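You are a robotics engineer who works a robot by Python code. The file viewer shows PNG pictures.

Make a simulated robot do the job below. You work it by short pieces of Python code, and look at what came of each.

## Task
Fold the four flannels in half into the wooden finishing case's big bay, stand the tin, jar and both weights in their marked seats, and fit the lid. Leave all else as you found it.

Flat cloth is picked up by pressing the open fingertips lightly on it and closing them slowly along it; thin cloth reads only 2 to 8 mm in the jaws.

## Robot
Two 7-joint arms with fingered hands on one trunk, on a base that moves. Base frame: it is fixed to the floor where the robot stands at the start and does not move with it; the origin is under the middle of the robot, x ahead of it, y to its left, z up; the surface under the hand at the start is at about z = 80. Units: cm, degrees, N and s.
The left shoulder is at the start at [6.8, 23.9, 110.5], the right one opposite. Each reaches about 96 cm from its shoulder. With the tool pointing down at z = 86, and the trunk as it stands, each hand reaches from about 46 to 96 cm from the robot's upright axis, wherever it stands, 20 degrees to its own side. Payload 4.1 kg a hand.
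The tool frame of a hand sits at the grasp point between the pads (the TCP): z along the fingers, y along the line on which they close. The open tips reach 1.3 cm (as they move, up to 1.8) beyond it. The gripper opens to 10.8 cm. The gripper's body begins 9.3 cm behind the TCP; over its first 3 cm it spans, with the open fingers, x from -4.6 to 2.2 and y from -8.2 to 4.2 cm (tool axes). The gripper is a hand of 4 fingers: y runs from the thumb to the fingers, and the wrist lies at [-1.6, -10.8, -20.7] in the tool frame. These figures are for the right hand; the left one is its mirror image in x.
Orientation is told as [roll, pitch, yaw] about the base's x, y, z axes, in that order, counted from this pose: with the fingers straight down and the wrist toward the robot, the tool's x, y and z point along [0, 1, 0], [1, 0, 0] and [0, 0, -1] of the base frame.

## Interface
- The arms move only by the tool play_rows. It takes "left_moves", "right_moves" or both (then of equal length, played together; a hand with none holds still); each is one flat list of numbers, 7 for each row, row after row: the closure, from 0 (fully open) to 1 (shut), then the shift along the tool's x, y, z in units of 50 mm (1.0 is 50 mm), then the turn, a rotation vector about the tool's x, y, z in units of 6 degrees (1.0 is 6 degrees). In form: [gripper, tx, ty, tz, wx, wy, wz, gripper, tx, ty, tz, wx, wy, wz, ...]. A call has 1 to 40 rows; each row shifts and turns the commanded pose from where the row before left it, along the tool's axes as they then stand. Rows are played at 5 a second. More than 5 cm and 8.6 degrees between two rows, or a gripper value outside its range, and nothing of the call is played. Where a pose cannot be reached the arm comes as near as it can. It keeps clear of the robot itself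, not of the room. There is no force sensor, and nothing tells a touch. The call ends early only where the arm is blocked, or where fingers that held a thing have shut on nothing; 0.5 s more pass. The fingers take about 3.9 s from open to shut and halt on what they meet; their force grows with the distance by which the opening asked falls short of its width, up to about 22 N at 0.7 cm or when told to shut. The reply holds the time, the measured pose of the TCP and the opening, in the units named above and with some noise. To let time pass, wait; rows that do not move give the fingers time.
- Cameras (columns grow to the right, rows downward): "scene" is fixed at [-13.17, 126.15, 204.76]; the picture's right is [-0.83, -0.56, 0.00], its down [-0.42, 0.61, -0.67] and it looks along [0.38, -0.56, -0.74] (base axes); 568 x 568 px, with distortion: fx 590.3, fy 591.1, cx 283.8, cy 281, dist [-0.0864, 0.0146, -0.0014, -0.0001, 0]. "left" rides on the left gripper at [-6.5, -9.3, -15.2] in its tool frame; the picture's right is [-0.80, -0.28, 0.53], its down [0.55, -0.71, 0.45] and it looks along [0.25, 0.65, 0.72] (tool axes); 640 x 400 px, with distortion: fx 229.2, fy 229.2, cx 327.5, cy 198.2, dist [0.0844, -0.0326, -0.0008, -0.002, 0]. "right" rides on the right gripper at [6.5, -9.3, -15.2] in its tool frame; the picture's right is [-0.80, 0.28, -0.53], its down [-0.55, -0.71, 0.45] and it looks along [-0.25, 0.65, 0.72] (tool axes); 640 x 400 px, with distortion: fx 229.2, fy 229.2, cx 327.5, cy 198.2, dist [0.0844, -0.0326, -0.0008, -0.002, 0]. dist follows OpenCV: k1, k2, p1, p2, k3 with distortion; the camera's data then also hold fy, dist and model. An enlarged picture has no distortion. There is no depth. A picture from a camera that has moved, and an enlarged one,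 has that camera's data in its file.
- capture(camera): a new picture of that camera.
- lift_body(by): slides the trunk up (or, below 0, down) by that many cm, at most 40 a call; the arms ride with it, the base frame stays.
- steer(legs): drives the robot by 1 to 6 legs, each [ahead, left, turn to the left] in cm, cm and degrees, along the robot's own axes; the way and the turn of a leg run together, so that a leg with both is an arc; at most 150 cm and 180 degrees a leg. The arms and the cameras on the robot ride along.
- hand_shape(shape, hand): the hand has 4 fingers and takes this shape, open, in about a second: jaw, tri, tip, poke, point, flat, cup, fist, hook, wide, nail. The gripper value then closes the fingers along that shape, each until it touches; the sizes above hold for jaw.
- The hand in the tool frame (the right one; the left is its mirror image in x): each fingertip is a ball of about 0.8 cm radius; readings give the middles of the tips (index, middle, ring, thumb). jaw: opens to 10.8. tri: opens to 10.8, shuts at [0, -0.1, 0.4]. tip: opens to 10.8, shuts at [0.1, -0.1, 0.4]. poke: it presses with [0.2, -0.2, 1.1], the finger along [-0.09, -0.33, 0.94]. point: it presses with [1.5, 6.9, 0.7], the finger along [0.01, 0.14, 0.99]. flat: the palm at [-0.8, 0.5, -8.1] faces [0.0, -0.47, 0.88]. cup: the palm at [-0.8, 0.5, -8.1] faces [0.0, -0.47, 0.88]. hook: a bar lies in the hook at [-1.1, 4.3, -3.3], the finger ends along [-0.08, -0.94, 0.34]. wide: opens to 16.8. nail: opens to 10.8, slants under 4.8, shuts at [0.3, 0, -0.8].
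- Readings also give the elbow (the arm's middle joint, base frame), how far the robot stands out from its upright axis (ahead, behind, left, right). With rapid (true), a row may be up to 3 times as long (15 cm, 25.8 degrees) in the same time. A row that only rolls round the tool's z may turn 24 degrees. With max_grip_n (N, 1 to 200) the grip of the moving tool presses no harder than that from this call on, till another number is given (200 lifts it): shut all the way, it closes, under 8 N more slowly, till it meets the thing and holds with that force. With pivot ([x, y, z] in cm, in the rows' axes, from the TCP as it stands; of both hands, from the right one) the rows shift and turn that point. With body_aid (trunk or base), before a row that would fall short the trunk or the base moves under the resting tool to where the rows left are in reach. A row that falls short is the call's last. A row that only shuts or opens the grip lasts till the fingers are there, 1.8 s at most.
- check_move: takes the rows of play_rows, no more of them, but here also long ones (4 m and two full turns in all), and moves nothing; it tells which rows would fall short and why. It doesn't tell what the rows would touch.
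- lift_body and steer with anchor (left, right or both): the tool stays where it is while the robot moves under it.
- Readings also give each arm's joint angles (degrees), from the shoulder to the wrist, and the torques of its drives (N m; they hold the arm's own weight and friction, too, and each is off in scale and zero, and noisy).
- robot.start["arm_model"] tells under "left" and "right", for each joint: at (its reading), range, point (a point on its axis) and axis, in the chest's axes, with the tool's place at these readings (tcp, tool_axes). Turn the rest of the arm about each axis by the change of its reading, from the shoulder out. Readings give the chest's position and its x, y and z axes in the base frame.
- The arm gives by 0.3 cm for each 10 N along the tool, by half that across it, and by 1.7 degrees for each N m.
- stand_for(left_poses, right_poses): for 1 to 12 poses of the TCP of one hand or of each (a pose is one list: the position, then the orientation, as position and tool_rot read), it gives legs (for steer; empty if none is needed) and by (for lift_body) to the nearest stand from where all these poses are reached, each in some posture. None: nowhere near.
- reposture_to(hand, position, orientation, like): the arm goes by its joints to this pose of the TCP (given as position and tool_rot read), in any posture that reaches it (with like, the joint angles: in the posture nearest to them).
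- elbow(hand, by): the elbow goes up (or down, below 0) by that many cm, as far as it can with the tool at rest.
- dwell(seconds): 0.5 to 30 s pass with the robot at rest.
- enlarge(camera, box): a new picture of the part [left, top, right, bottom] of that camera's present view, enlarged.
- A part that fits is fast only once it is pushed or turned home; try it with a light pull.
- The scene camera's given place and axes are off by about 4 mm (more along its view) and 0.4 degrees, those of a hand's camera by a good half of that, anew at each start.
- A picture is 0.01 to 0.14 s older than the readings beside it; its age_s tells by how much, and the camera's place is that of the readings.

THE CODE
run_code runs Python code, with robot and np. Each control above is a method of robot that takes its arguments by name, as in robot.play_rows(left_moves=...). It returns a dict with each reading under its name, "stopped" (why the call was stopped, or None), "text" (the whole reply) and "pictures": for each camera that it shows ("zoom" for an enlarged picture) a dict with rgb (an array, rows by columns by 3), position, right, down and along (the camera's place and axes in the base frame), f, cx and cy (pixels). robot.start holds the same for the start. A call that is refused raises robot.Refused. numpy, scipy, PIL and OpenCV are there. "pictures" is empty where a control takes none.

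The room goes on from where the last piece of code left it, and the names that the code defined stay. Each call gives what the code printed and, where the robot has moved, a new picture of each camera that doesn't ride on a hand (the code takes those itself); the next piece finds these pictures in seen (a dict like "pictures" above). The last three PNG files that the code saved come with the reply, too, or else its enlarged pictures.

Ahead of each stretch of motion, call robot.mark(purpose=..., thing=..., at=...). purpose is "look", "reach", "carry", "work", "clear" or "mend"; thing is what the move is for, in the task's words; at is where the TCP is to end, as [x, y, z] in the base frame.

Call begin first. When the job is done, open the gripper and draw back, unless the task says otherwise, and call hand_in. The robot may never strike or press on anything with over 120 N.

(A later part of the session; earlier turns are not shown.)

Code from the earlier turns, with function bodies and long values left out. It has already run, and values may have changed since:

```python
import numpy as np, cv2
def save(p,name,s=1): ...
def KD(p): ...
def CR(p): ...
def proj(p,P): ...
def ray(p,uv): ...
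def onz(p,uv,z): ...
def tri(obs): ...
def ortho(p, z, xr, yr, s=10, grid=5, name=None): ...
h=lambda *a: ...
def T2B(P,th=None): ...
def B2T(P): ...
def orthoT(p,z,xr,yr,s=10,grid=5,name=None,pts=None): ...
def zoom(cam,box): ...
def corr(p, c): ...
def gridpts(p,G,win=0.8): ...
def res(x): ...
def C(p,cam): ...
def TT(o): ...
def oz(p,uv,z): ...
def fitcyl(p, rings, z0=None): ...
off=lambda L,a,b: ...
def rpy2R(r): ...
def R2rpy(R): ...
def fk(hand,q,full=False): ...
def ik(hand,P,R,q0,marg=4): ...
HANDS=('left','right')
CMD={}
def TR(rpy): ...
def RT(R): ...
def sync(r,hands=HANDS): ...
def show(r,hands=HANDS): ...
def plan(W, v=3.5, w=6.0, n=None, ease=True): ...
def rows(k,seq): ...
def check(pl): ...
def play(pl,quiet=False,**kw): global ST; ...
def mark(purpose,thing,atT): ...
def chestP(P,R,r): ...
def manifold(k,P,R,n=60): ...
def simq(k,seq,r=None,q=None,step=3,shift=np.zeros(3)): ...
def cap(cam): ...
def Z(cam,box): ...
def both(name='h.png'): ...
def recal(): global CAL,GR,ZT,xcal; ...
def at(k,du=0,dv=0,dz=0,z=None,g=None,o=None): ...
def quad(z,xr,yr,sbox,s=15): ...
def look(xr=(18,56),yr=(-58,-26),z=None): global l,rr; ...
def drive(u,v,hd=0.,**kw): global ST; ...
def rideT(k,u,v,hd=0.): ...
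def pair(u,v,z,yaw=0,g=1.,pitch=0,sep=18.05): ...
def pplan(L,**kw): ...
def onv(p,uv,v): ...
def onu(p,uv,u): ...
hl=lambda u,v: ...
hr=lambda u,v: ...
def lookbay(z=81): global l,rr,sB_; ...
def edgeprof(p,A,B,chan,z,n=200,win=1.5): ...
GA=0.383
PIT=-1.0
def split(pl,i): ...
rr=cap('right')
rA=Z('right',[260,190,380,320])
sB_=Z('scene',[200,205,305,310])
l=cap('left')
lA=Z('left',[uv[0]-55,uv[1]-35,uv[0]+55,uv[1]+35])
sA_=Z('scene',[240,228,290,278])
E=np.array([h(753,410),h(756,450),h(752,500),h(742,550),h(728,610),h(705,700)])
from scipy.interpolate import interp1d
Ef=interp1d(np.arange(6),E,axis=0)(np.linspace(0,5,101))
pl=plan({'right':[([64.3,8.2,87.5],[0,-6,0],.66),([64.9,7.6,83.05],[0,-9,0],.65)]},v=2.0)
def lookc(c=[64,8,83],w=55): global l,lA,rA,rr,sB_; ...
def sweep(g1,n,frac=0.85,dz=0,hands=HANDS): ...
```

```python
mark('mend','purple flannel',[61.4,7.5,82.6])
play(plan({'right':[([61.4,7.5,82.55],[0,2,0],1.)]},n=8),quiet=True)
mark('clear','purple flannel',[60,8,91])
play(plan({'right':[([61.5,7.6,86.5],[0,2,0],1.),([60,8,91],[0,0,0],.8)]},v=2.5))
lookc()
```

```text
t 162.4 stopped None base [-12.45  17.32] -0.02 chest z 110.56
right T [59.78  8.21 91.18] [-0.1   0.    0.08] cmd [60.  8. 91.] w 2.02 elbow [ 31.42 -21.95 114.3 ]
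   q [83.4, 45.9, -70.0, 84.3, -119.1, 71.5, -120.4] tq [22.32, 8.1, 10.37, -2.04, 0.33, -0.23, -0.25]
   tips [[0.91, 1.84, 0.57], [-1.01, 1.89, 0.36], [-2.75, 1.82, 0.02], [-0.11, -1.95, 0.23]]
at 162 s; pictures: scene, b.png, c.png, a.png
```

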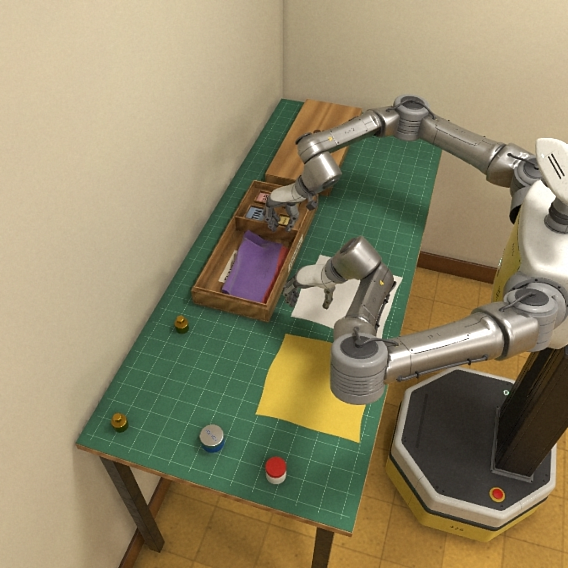

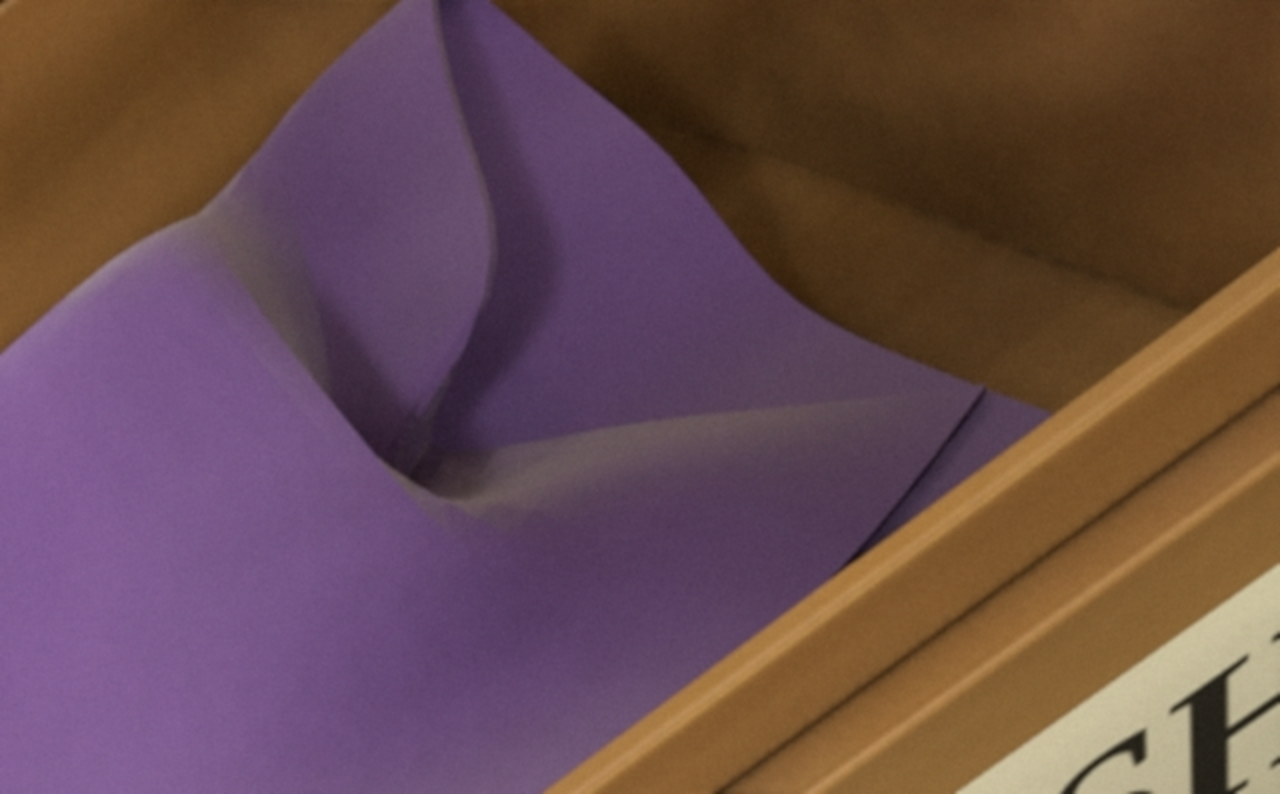

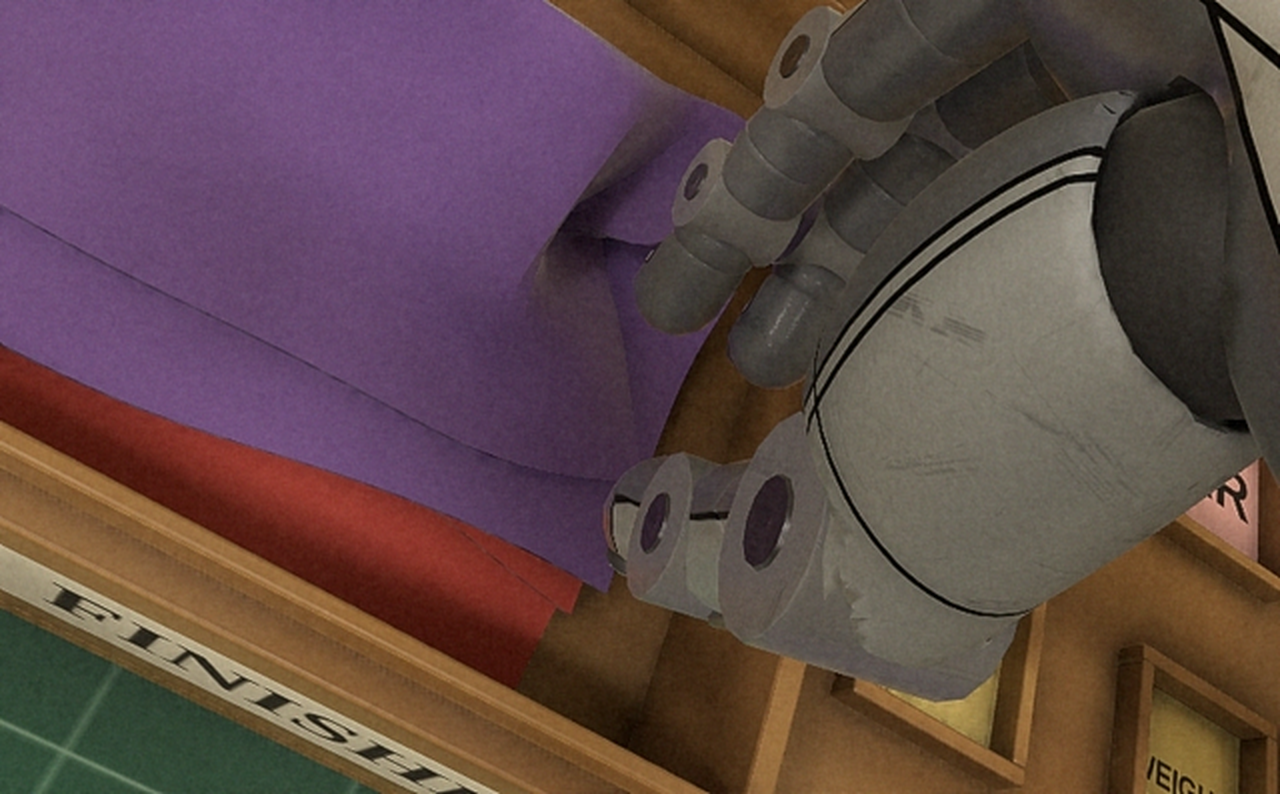

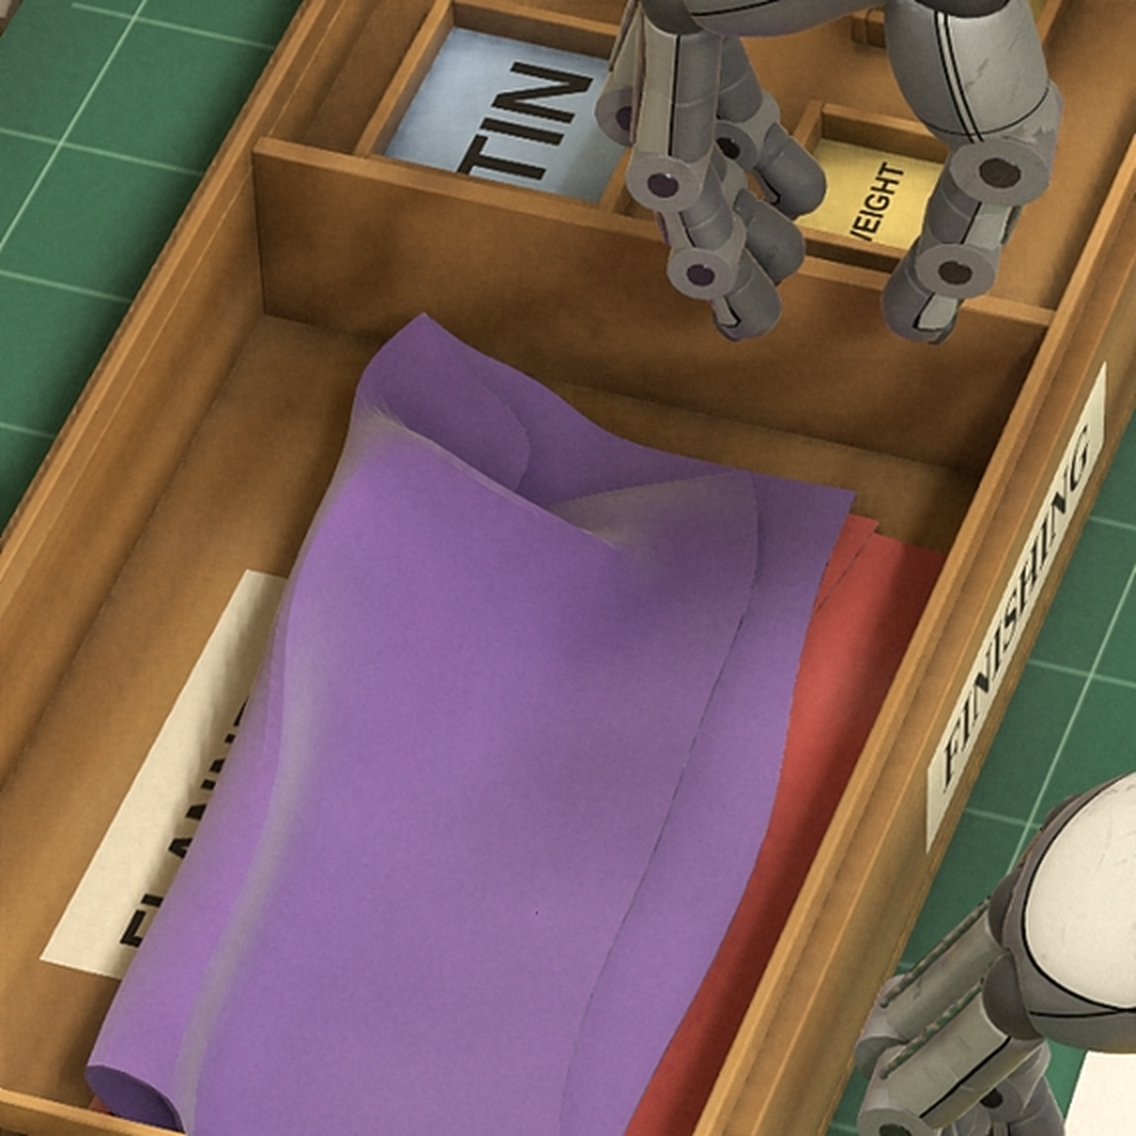

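```python
WY=-3.2;Wc=(36.4,17.55)
mark('reach','white flannel',[*Wc,81.2])
a=pair(39.5,17.6,86.5,WY,GA,PIT,18.2);b=pair(*Wc,83.5,WY,GA,PIT,18.2);c=pair(*Wc,81.15,WY,GA,PIT,18.2)
pl=plan({'left':[([43,28.6,88.3],[0,-.5,-1],GA),a['left'],b['left']],'right':[([50,8.3,90.5],[0,-.5,-1],.55),a['right'],b['right']]},v=3.0)
r=check(pl)
if 'every row' in r['text']:
    play(pl,quiet=True)
    pl=pplan([c],n=5);r=check(pl)
    if 'every row' in r['text']: play(pl)
look((18,56),(2,34))
```

```text
every row is in reach
left fingertips at the last pose, as now bent (base frame): [[32.0, 35.8, 83.2], [31.7, 37.7, 83.2], [31.3, 39.5, 83.6], [23.9, 35.3, 83.2]]
right fingertips at the last pose, as now bent (base frame): [[33.5, 19.5, 83.1], [33.9, 17.7, 83.2], [34.3, 15.9, 83.5], [30.0, 17.7, 83.3]]
every row is in reach
left fingertips at the last pose, as now bent (base frame): [[32.0, 35.8, 80.9], [31.7, 37.7, 80.9], [31.3, 39.5, 81.3], [23.9, 35.3, 80.8]]
right fingertips at the last pose, as now bent (base frame): [[35.7, 20.0, 80.9], [36.0, 18.2, 80.9], [36.5, 16.4, 81.2], [28.0, 16.9, 80.8]]
t 167.7 stopped None base [-12.44  17.31] -0.02 chest z 110.61
left T [36.79 26.55 81.34] [-0.2  -1.   -3.12] cmd [36.91 26.64 81.15] w 6.58 elbow [ 28.39  62.14 108.6 ]
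   q [73.7, 52.0, -97.3, 142.3, 26.7, -87.2, 112.3] tq [15.36, 6.16, 3.94, 2.56, -0.55, 0.0, -0.27]
   tips [[-0.89, 4.05, 0.39], [0.94, 4.18, 0.44], [2.75, 4.08, 0.01], [0.46, -4.01, 0.35]]
right T [35.7   8.59 81.37] [-0.1  -0.8  -3.12] cmd [35.89  8.46 81.15] w 6.64 elbow [ 30.09 -24.38 109.4 ]
   q [75.4, 47.6, -77.3, 129.6, -136.0, 92.1, -79.0] tq [16.52, 7.05, 6.19, 0.05, 0.32, 0.06, -0.21]
   tips [[0.91, 4.1, 0.37], [-0.88, 4.15, 0.39], [-2.83, 4.13, 0.06], [-0.43, -4.06, 0.36]]
at 168 s; pictures: scene, o.png, a.png, h.png
```

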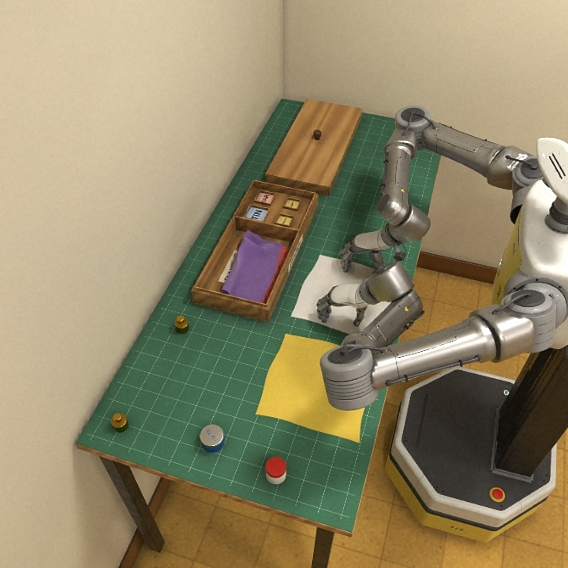

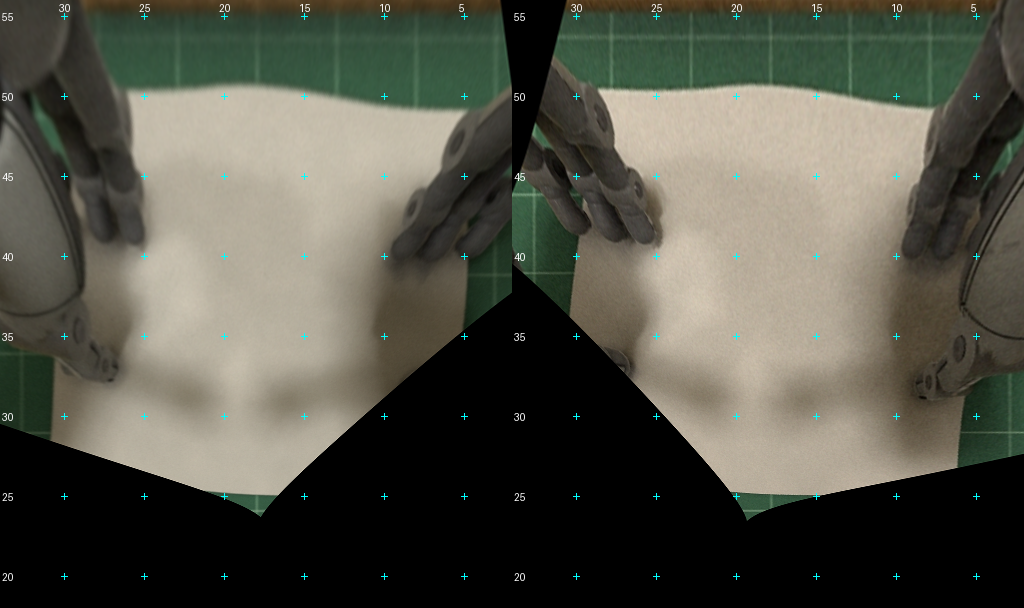

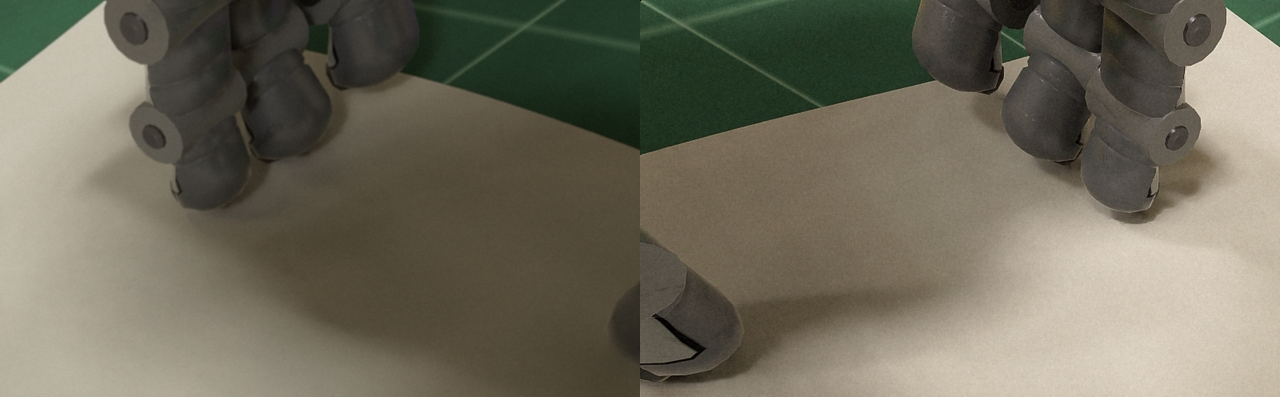

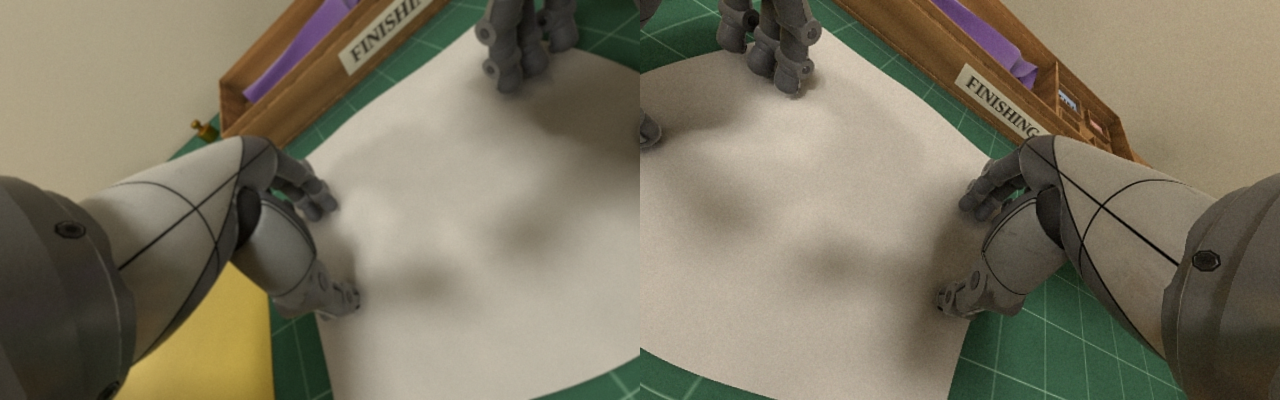

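```python
mark('work','white flannel',[37.6,17.5,81.2])
r=play(sweep(0.60,8,frac=-1.0,dz=0.0))
look((18,56),(2,34))
```

```text
t 169.8 stopped None base [-12.45  17.32] -0.02 chest z 110.59
left T [37.99 26.45 81.37] [-0.1  -0.8  -3.12] cmd [38.07 26.57 81.15] w 4.4 elbow [ 28.48  62.12 108.8 ]
   q [74.1, 52.1, -96.5, 140.5, 27.8, -85.5, 111.0] tq [15.07, 6.22, 3.62, 2.27, -0.46, -0.04, -0.29]
   tips [[-0.93, 2.93, 0.38], [1.02, 2.85, 0.4], [2.79, 2.99, 0.04], [0.23, -3.17, 0.29]]
right T [36.9   8.51 81.36] [-0.1  -0.8  -3.22] cmd [37.05  8.4  81.15] w 4.03 elbow [ 30.01 -24.66 109.6 ]
   q [75.6, 48.0, -77.2, 127.7, -135.8, 90.5, -80.5] tq [17.51, 6.5, 7.43, 0.2, 0.1, 0.24, -0.14]
   tips [[0.81, 2.6, 0.37], [-0.94, 2.82, 0.34], [-2.63, 2.83, -0.09], [-0.19, -2.67, 0.32]]
at 170 s; pictures: scene, o.png, a.png, h.png
```

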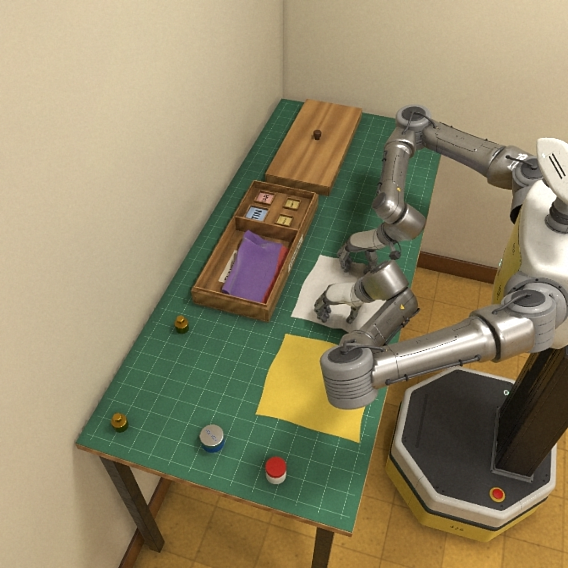

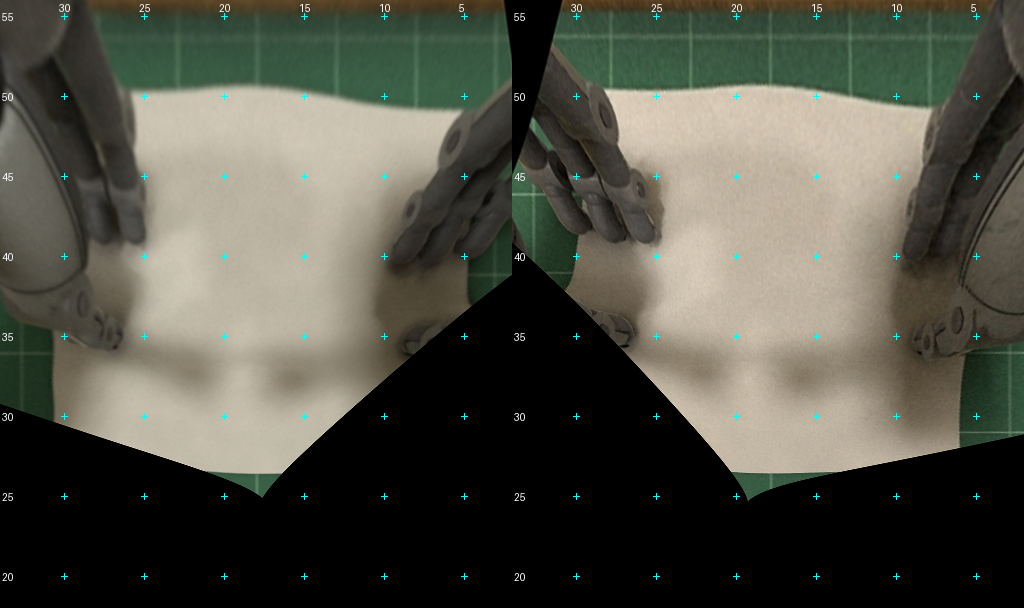

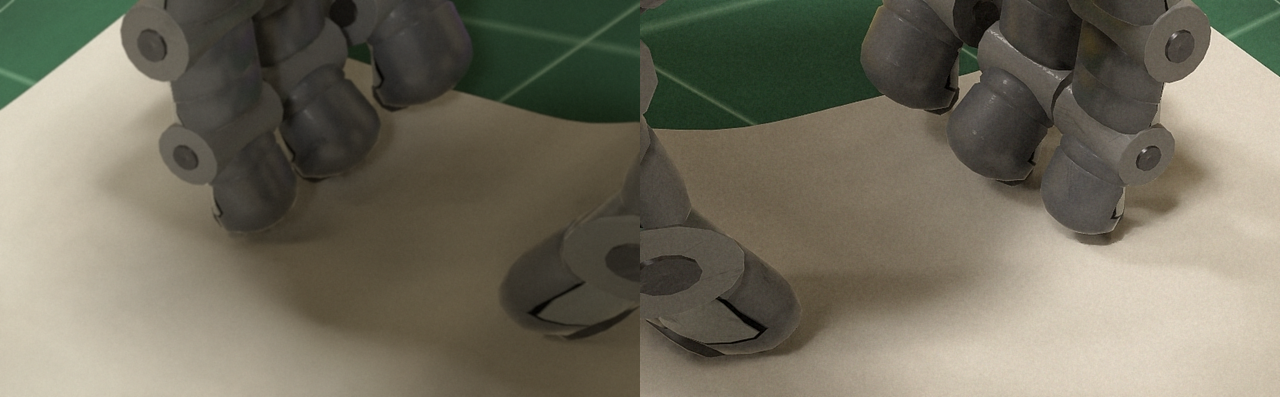

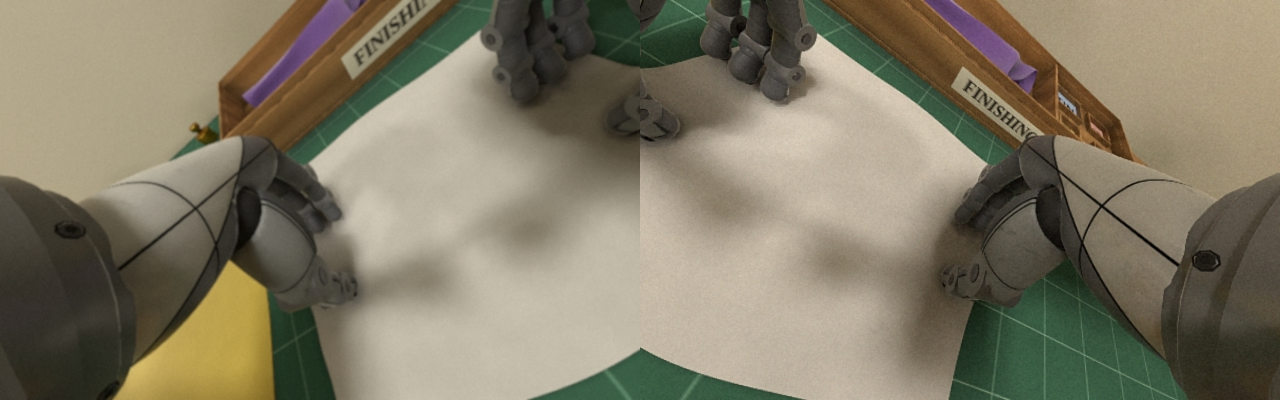

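```python
r=play(sweep(0.72,5,frac=-0.6,dz=0.03))
look((18,56),(2,34))
```

```text
t 172.9 stopped None base [-12.44  17.32] -0.02 chest z 110.59
left T [38.44 26.47 81.26] [-0.2  -1.1  -3.02] cmd [38.45 26.55 81.18] w 2.58 elbow [ 28.48  62.12 108.8 ]
   q [74.0, 52.0, -96.5, 139.8, 27.6, -85.1, 110.7] tq [16.19, 5.61, 4.69, 2.5, -0.71, 0.06, -0.22]
   tips [[-0.79, 1.94, 0.4], [1.01, 1.9, 0.3], [2.74, 1.98, 0.07], [-0.01, -1.61, 0.16]]
right T [37.36  8.57 81.39] [-0.1  -0.9  -3.12] cmd [37.44  8.38 81.18] w 3.0 elbow [ 30.01 -24.66 109.7 ]
   q [75.7, 48.1, -77.2, 127.1, -135.8, 90.0, -81.0] tq [16.56, 6.22, 7.67, 1.41, 0.64, 0.08, -0.25]
   tips [[0.83, 2.34, 0.51], [-1.04, 2.26, 0.46], [-2.78, 2.28, -0.08], [-0.1, -2.29, 0.28]]
at 173 s; pictures: scene, o.png, a.png, h.png
```

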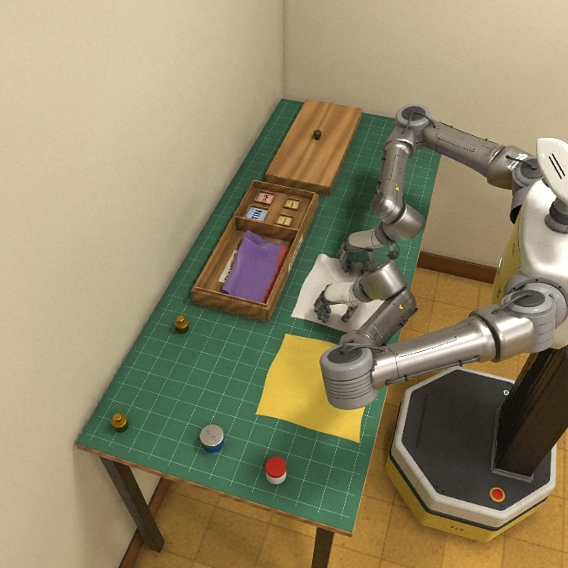

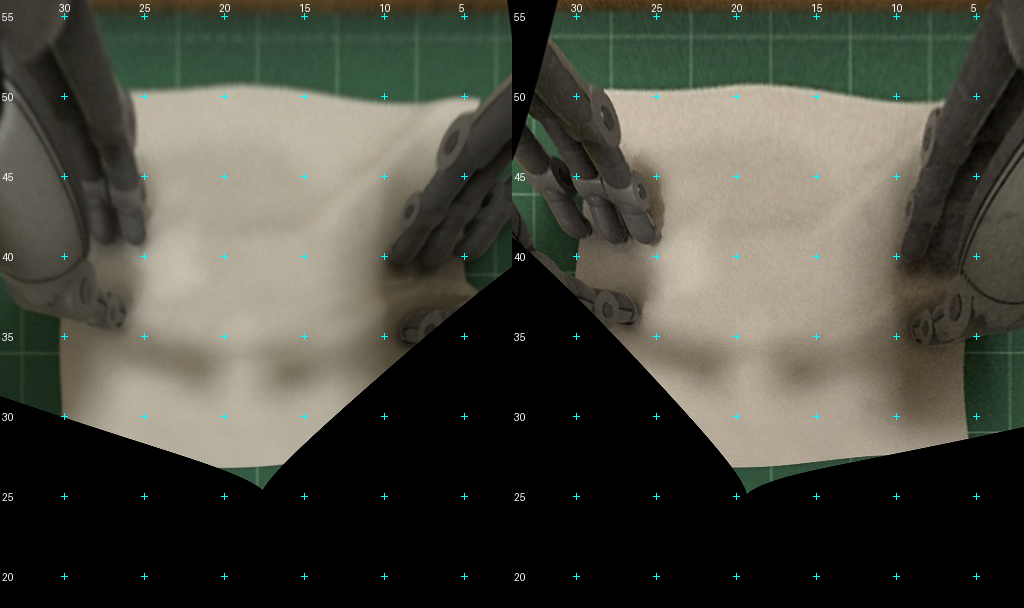

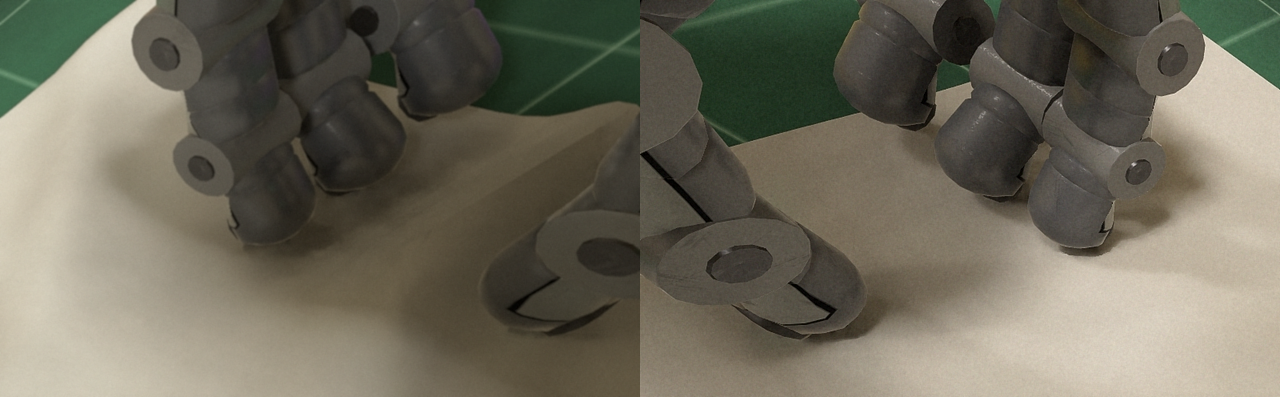

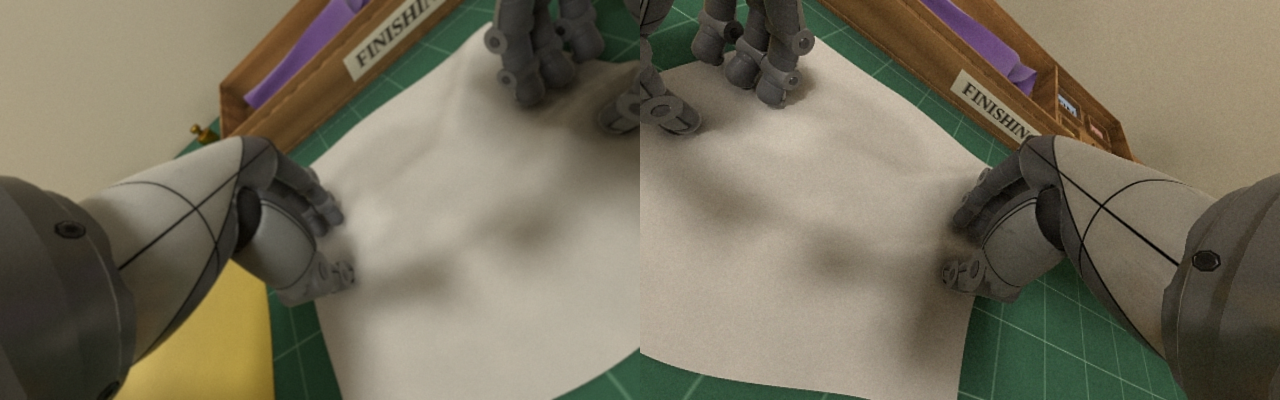

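```python
mark('mend','white flannel',[37.6,17.5,82])
pl=plan({'left':[([38.4,26.55,82.6],[0,-1,WY],.66),([38.1,26.55,82.9],[0,-1.1,WY],.4),([37.9,26.55,82.6],[0,-1.2,WY],.15)]},n=13,ease=False)
pl['right']=sweep(1.0,10,frac=0.15,dz=0.2,hands=['right'])['right'];pl['right']+=pl['right'][-1:]*3
play(pl)
look((18,56),(2,34))
```

```text
t 178.1 stopped None base [-12.45  17.32] -0.02 chest z 110.99
left T [37.89 26.52 82.66] [-0.2  -1.   -3.12] cmd [37.9  26.55 82.6 ] w 9.52 elbow [ 28.51  62.21 109.8 ]
   q [74.8, 52.5, -95.8, 141.5, 28.8, -86.2, 111.0] tq [16.63, 5.75, 5.43, 2.32, -1.15, -0.03, -0.15]
   tips [[-0.91, 5.41, 0.5], [0.91, 5.38, 0.55], [2.69, 5.39, 0.02], [0.62, -5.42, 0.27]]
right T [37.11  8.51 81.44] [-0.1  -0.9  -3.12] cmd [37.21  8.39 81.38] w 0.39 elbow [ 30.01 -24.66 109.9 ]
   q [75.3, 48.0, -77.5, 127.5, -136.3, 90.2, -80.6] tq [17.57, 7.1, 8.8, 0.83, -0.11, 0.14, -0.17]
   tips [[0.83, 0.77, 0.41], [-1.01, 1.06, 0.34], [-2.69, 0.5, -0.03], [0.19, -0.59, 0.19]]
at 178 s; pictures: scene, o.png, a.png, h.png
```

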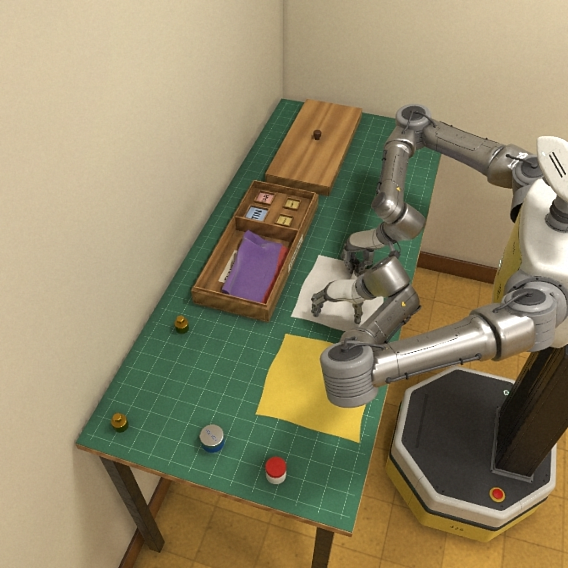

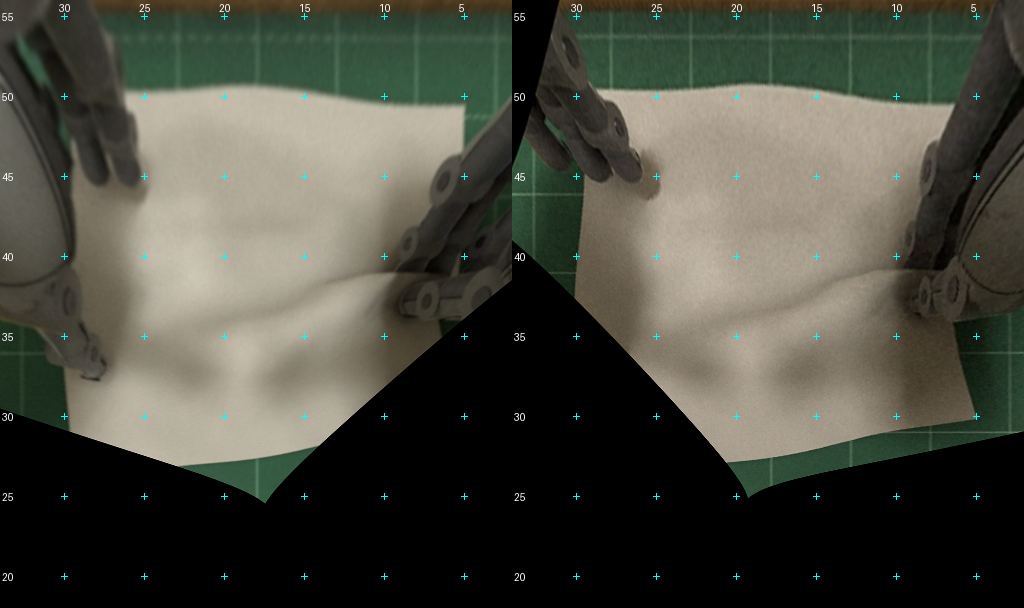

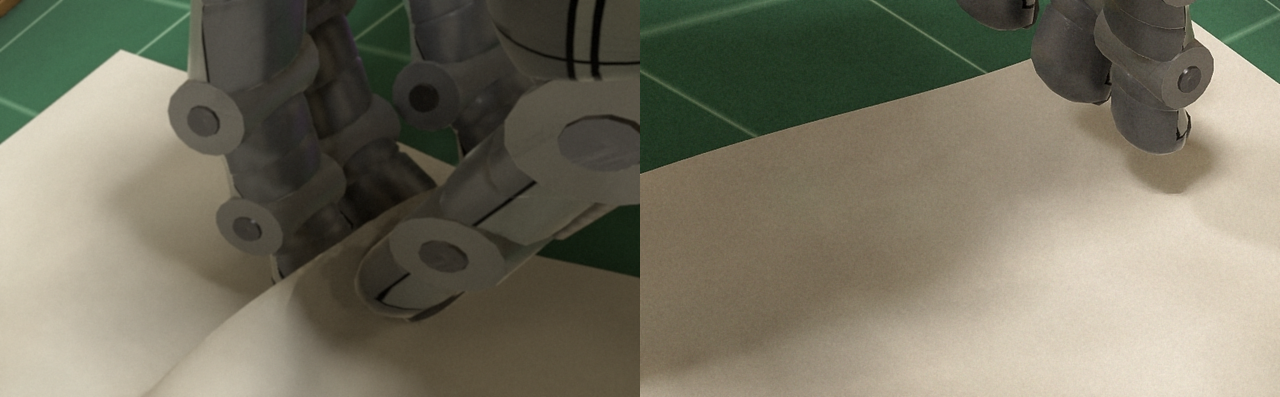

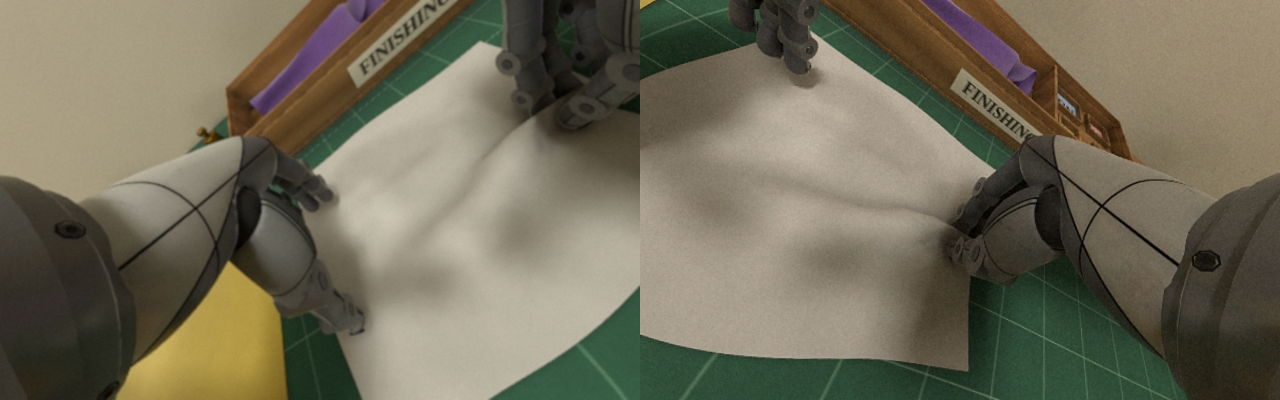

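```python
mark('mend','white flannel',[38,17.5,84])
pl=plan({'left':[([39.2,26.5,83.2],[0,-1.2,WY],.15)],'right':[([37.2,8.3,85.5],[0,-1,WY],1.)]},n=8)
play(pl)
look((18,56),(2,34));save(Z('scene',[280,250,400,370]),'b.png',2)
```

```text
t 180.2 stopped None base [-12.45  17.32] -0.02 chest z 110.99
left T [39.15 26.49 83.21] [-0.2  -1.   -3.12] cmd [39.2 26.5 83.2] w 9.52 elbow [ 28.51  62.21 110.3 ]
   q [75.6, 52.9, -94.7, 140.0, 30.5, -84.8, 109.5] tq [17.23, 6.33, 5.79, 2.48, -1.1, -0.08, -0.14]
   tips [[-0.91, 5.41, 0.5], [0.91, 5.38, 0.55], [2.69, 5.39, 0.02], [0.62, -5.42, 0.27]]
right T [37.09  8.43 85.56] [-0.1  -0.9  -3.12] cmd [37.2  8.3 85.5] w 0.28 elbow [ 29.92 -24.95 112.7 ]
   q [79.0, 49.8, -74.5, 128.7, -130.5, 91.6, -81.7] tq [18.38, 6.88, 8.29, -1.1, -0.3, 0.09, -0.09]
   tips [[0.83, 0.77, 0.41], [-0.97, 0.97, 0.36], [-2.7, 0.46, 0.01], [0.19, -0.59, 0.19]]
at 180 s; pictures: scene, a.png, h.png, b.png
```

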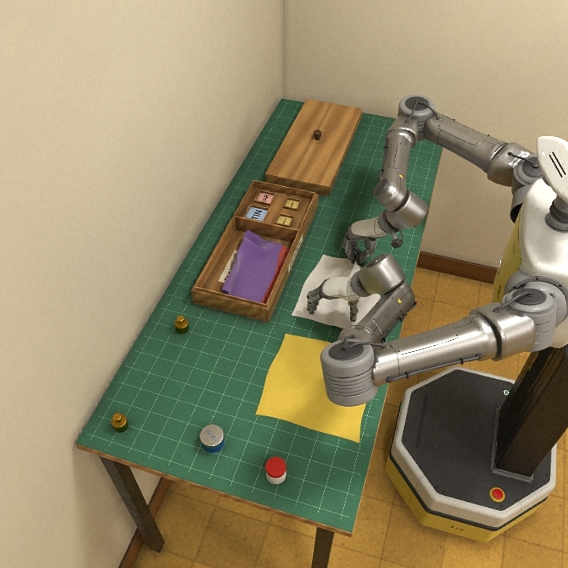

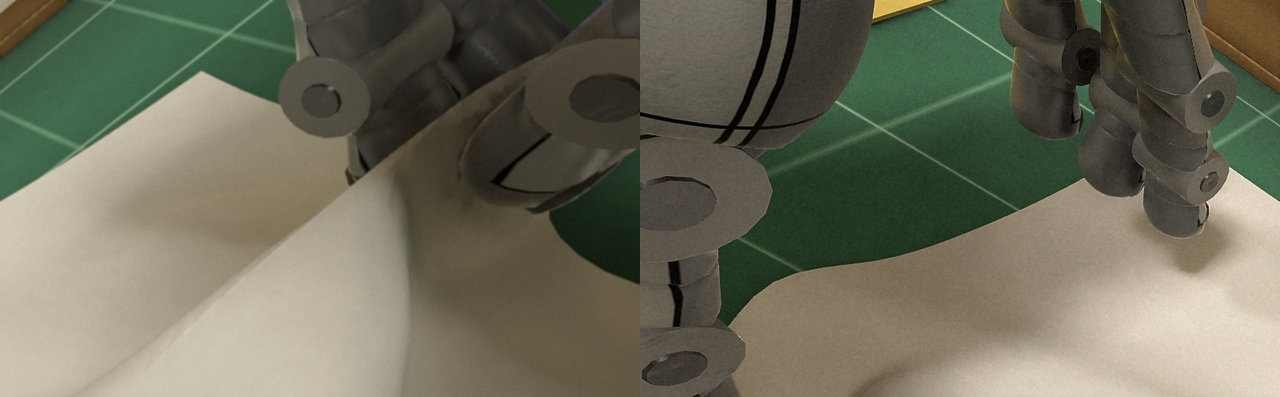

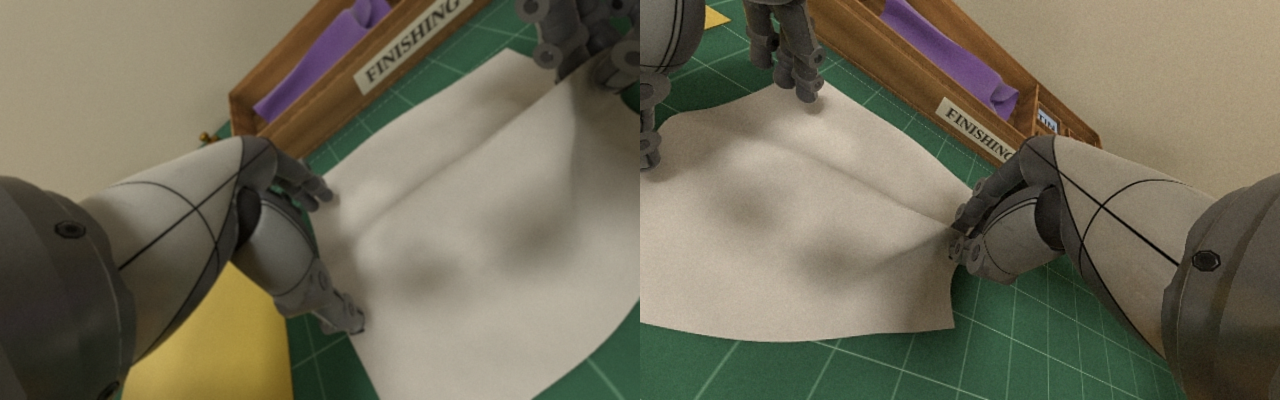

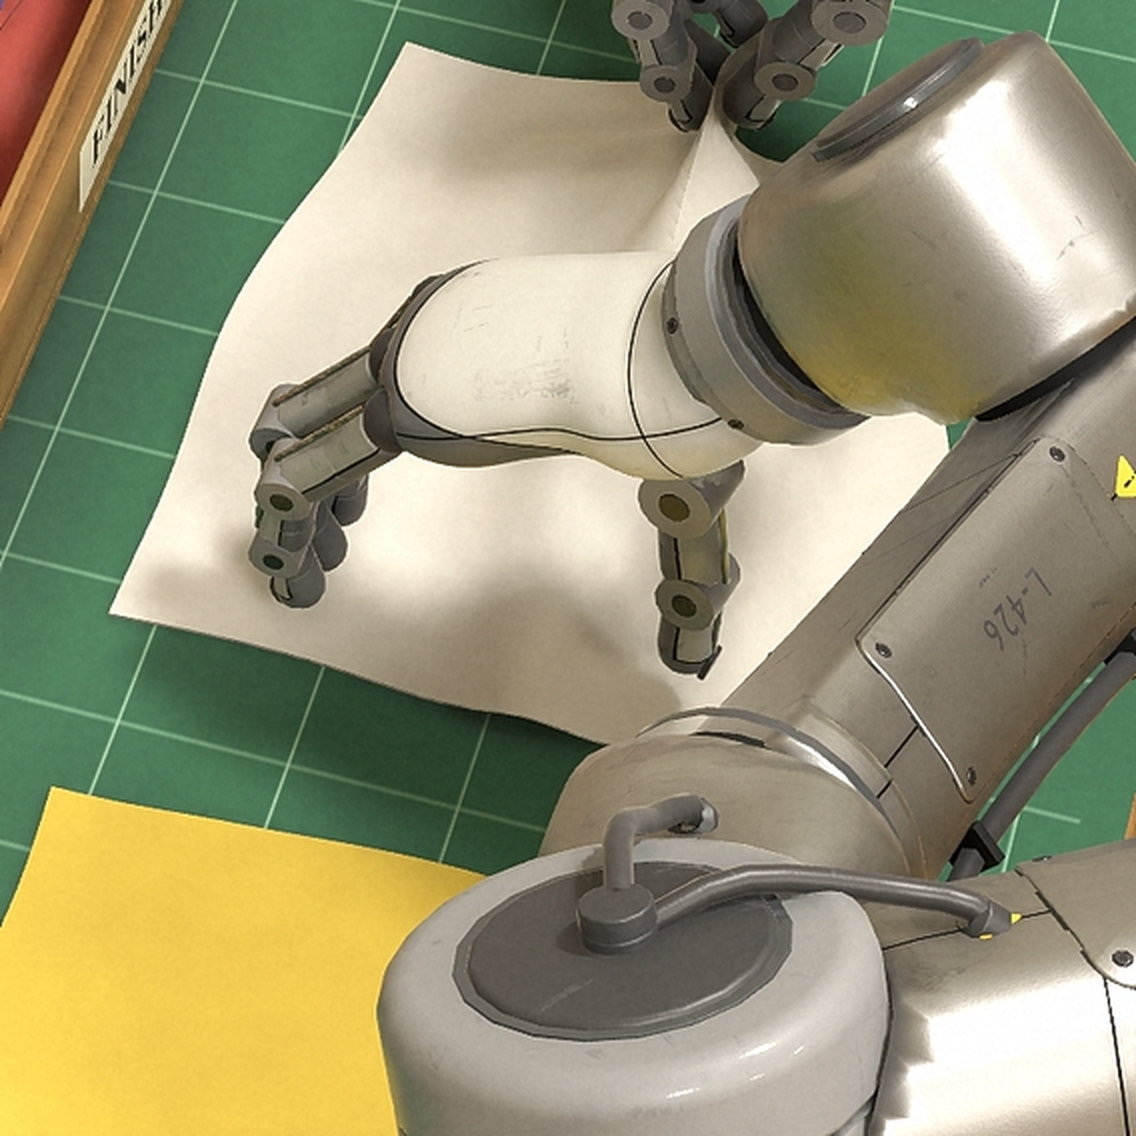

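View /workdir/runs/start0/o.png

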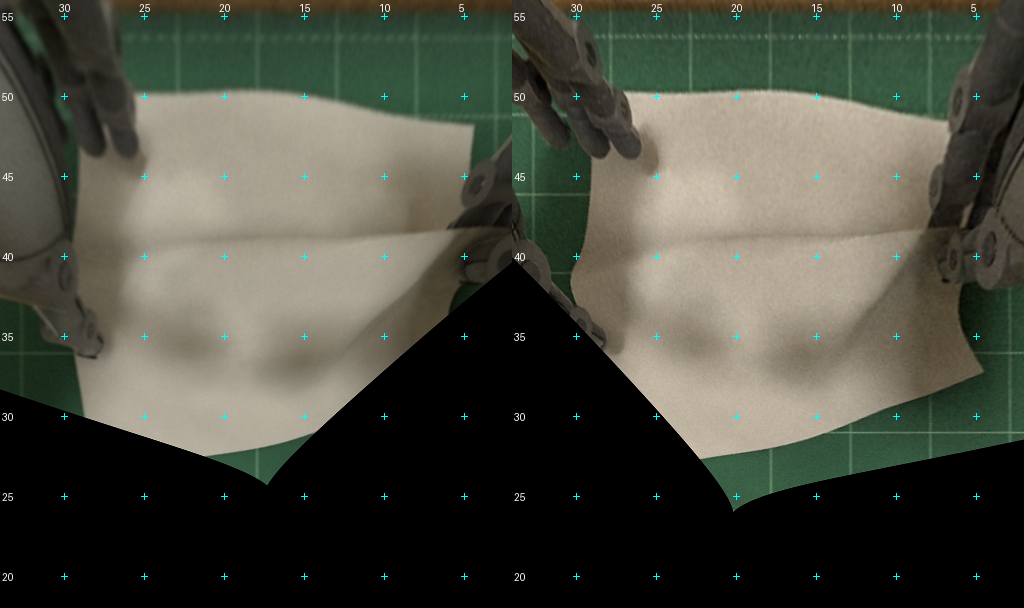

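```python
mark('work','white flannel',[40.6,25.9,81.3])
pl=plan({'left':[([39.3,26.0,81.2],[0,-1.2,WY],.15)],'right':[([37.4,8.1,84.5],[0,-1,WY],1.)]},n=5)
r=check(pl)
if 'every row' in r['text']:
    play(pl,quiet=True)
    play(sweep(0.42,9,frac=-1.0,dz=0.0,hands=['left']))
look((18,56),(2,34))
```

```text
every row is in reach
left fingertips at the last pose, as now bent (base frame): [[35.9, 36.3, 80.8], [35.5, 38.0, 80.8], [35.1, 39.8, 81.2], [25.1, 35.3, 80.8]]
right fingertips at the last pose, as now bent (base frame): [[34.1, 19.3, 84.2], [34.7, 17.6, 84.2], [34.5, 15.8, 84.6], [32.9, 18.4, 84.3]]
t 184.0 stopped None base [-12.44  17.31] -0.02 chest z 110.9
left T [40.67 25.87 81.26] [-0.1  -1.   -3.12] cmd [40.74 25.92 81.2 ] w 3.5 elbow [ 28.92  61.47 109.3 ]
   q [74.8, 51.1, -95.9, 135.9, 29.0, -82.4, 109.1] tq [17.37, 6.26, 5.54, 2.49, -1.06, -0.09, -0.12]
   tips [[-0.81, 2.23, 0.24], [0.95, 2.47, 0.27], [2.7, 2.41, 0.11], [-0.01, -1.64, 0.1]]
at 184 s; pictures: scene, o.png, a.png, h.png
```

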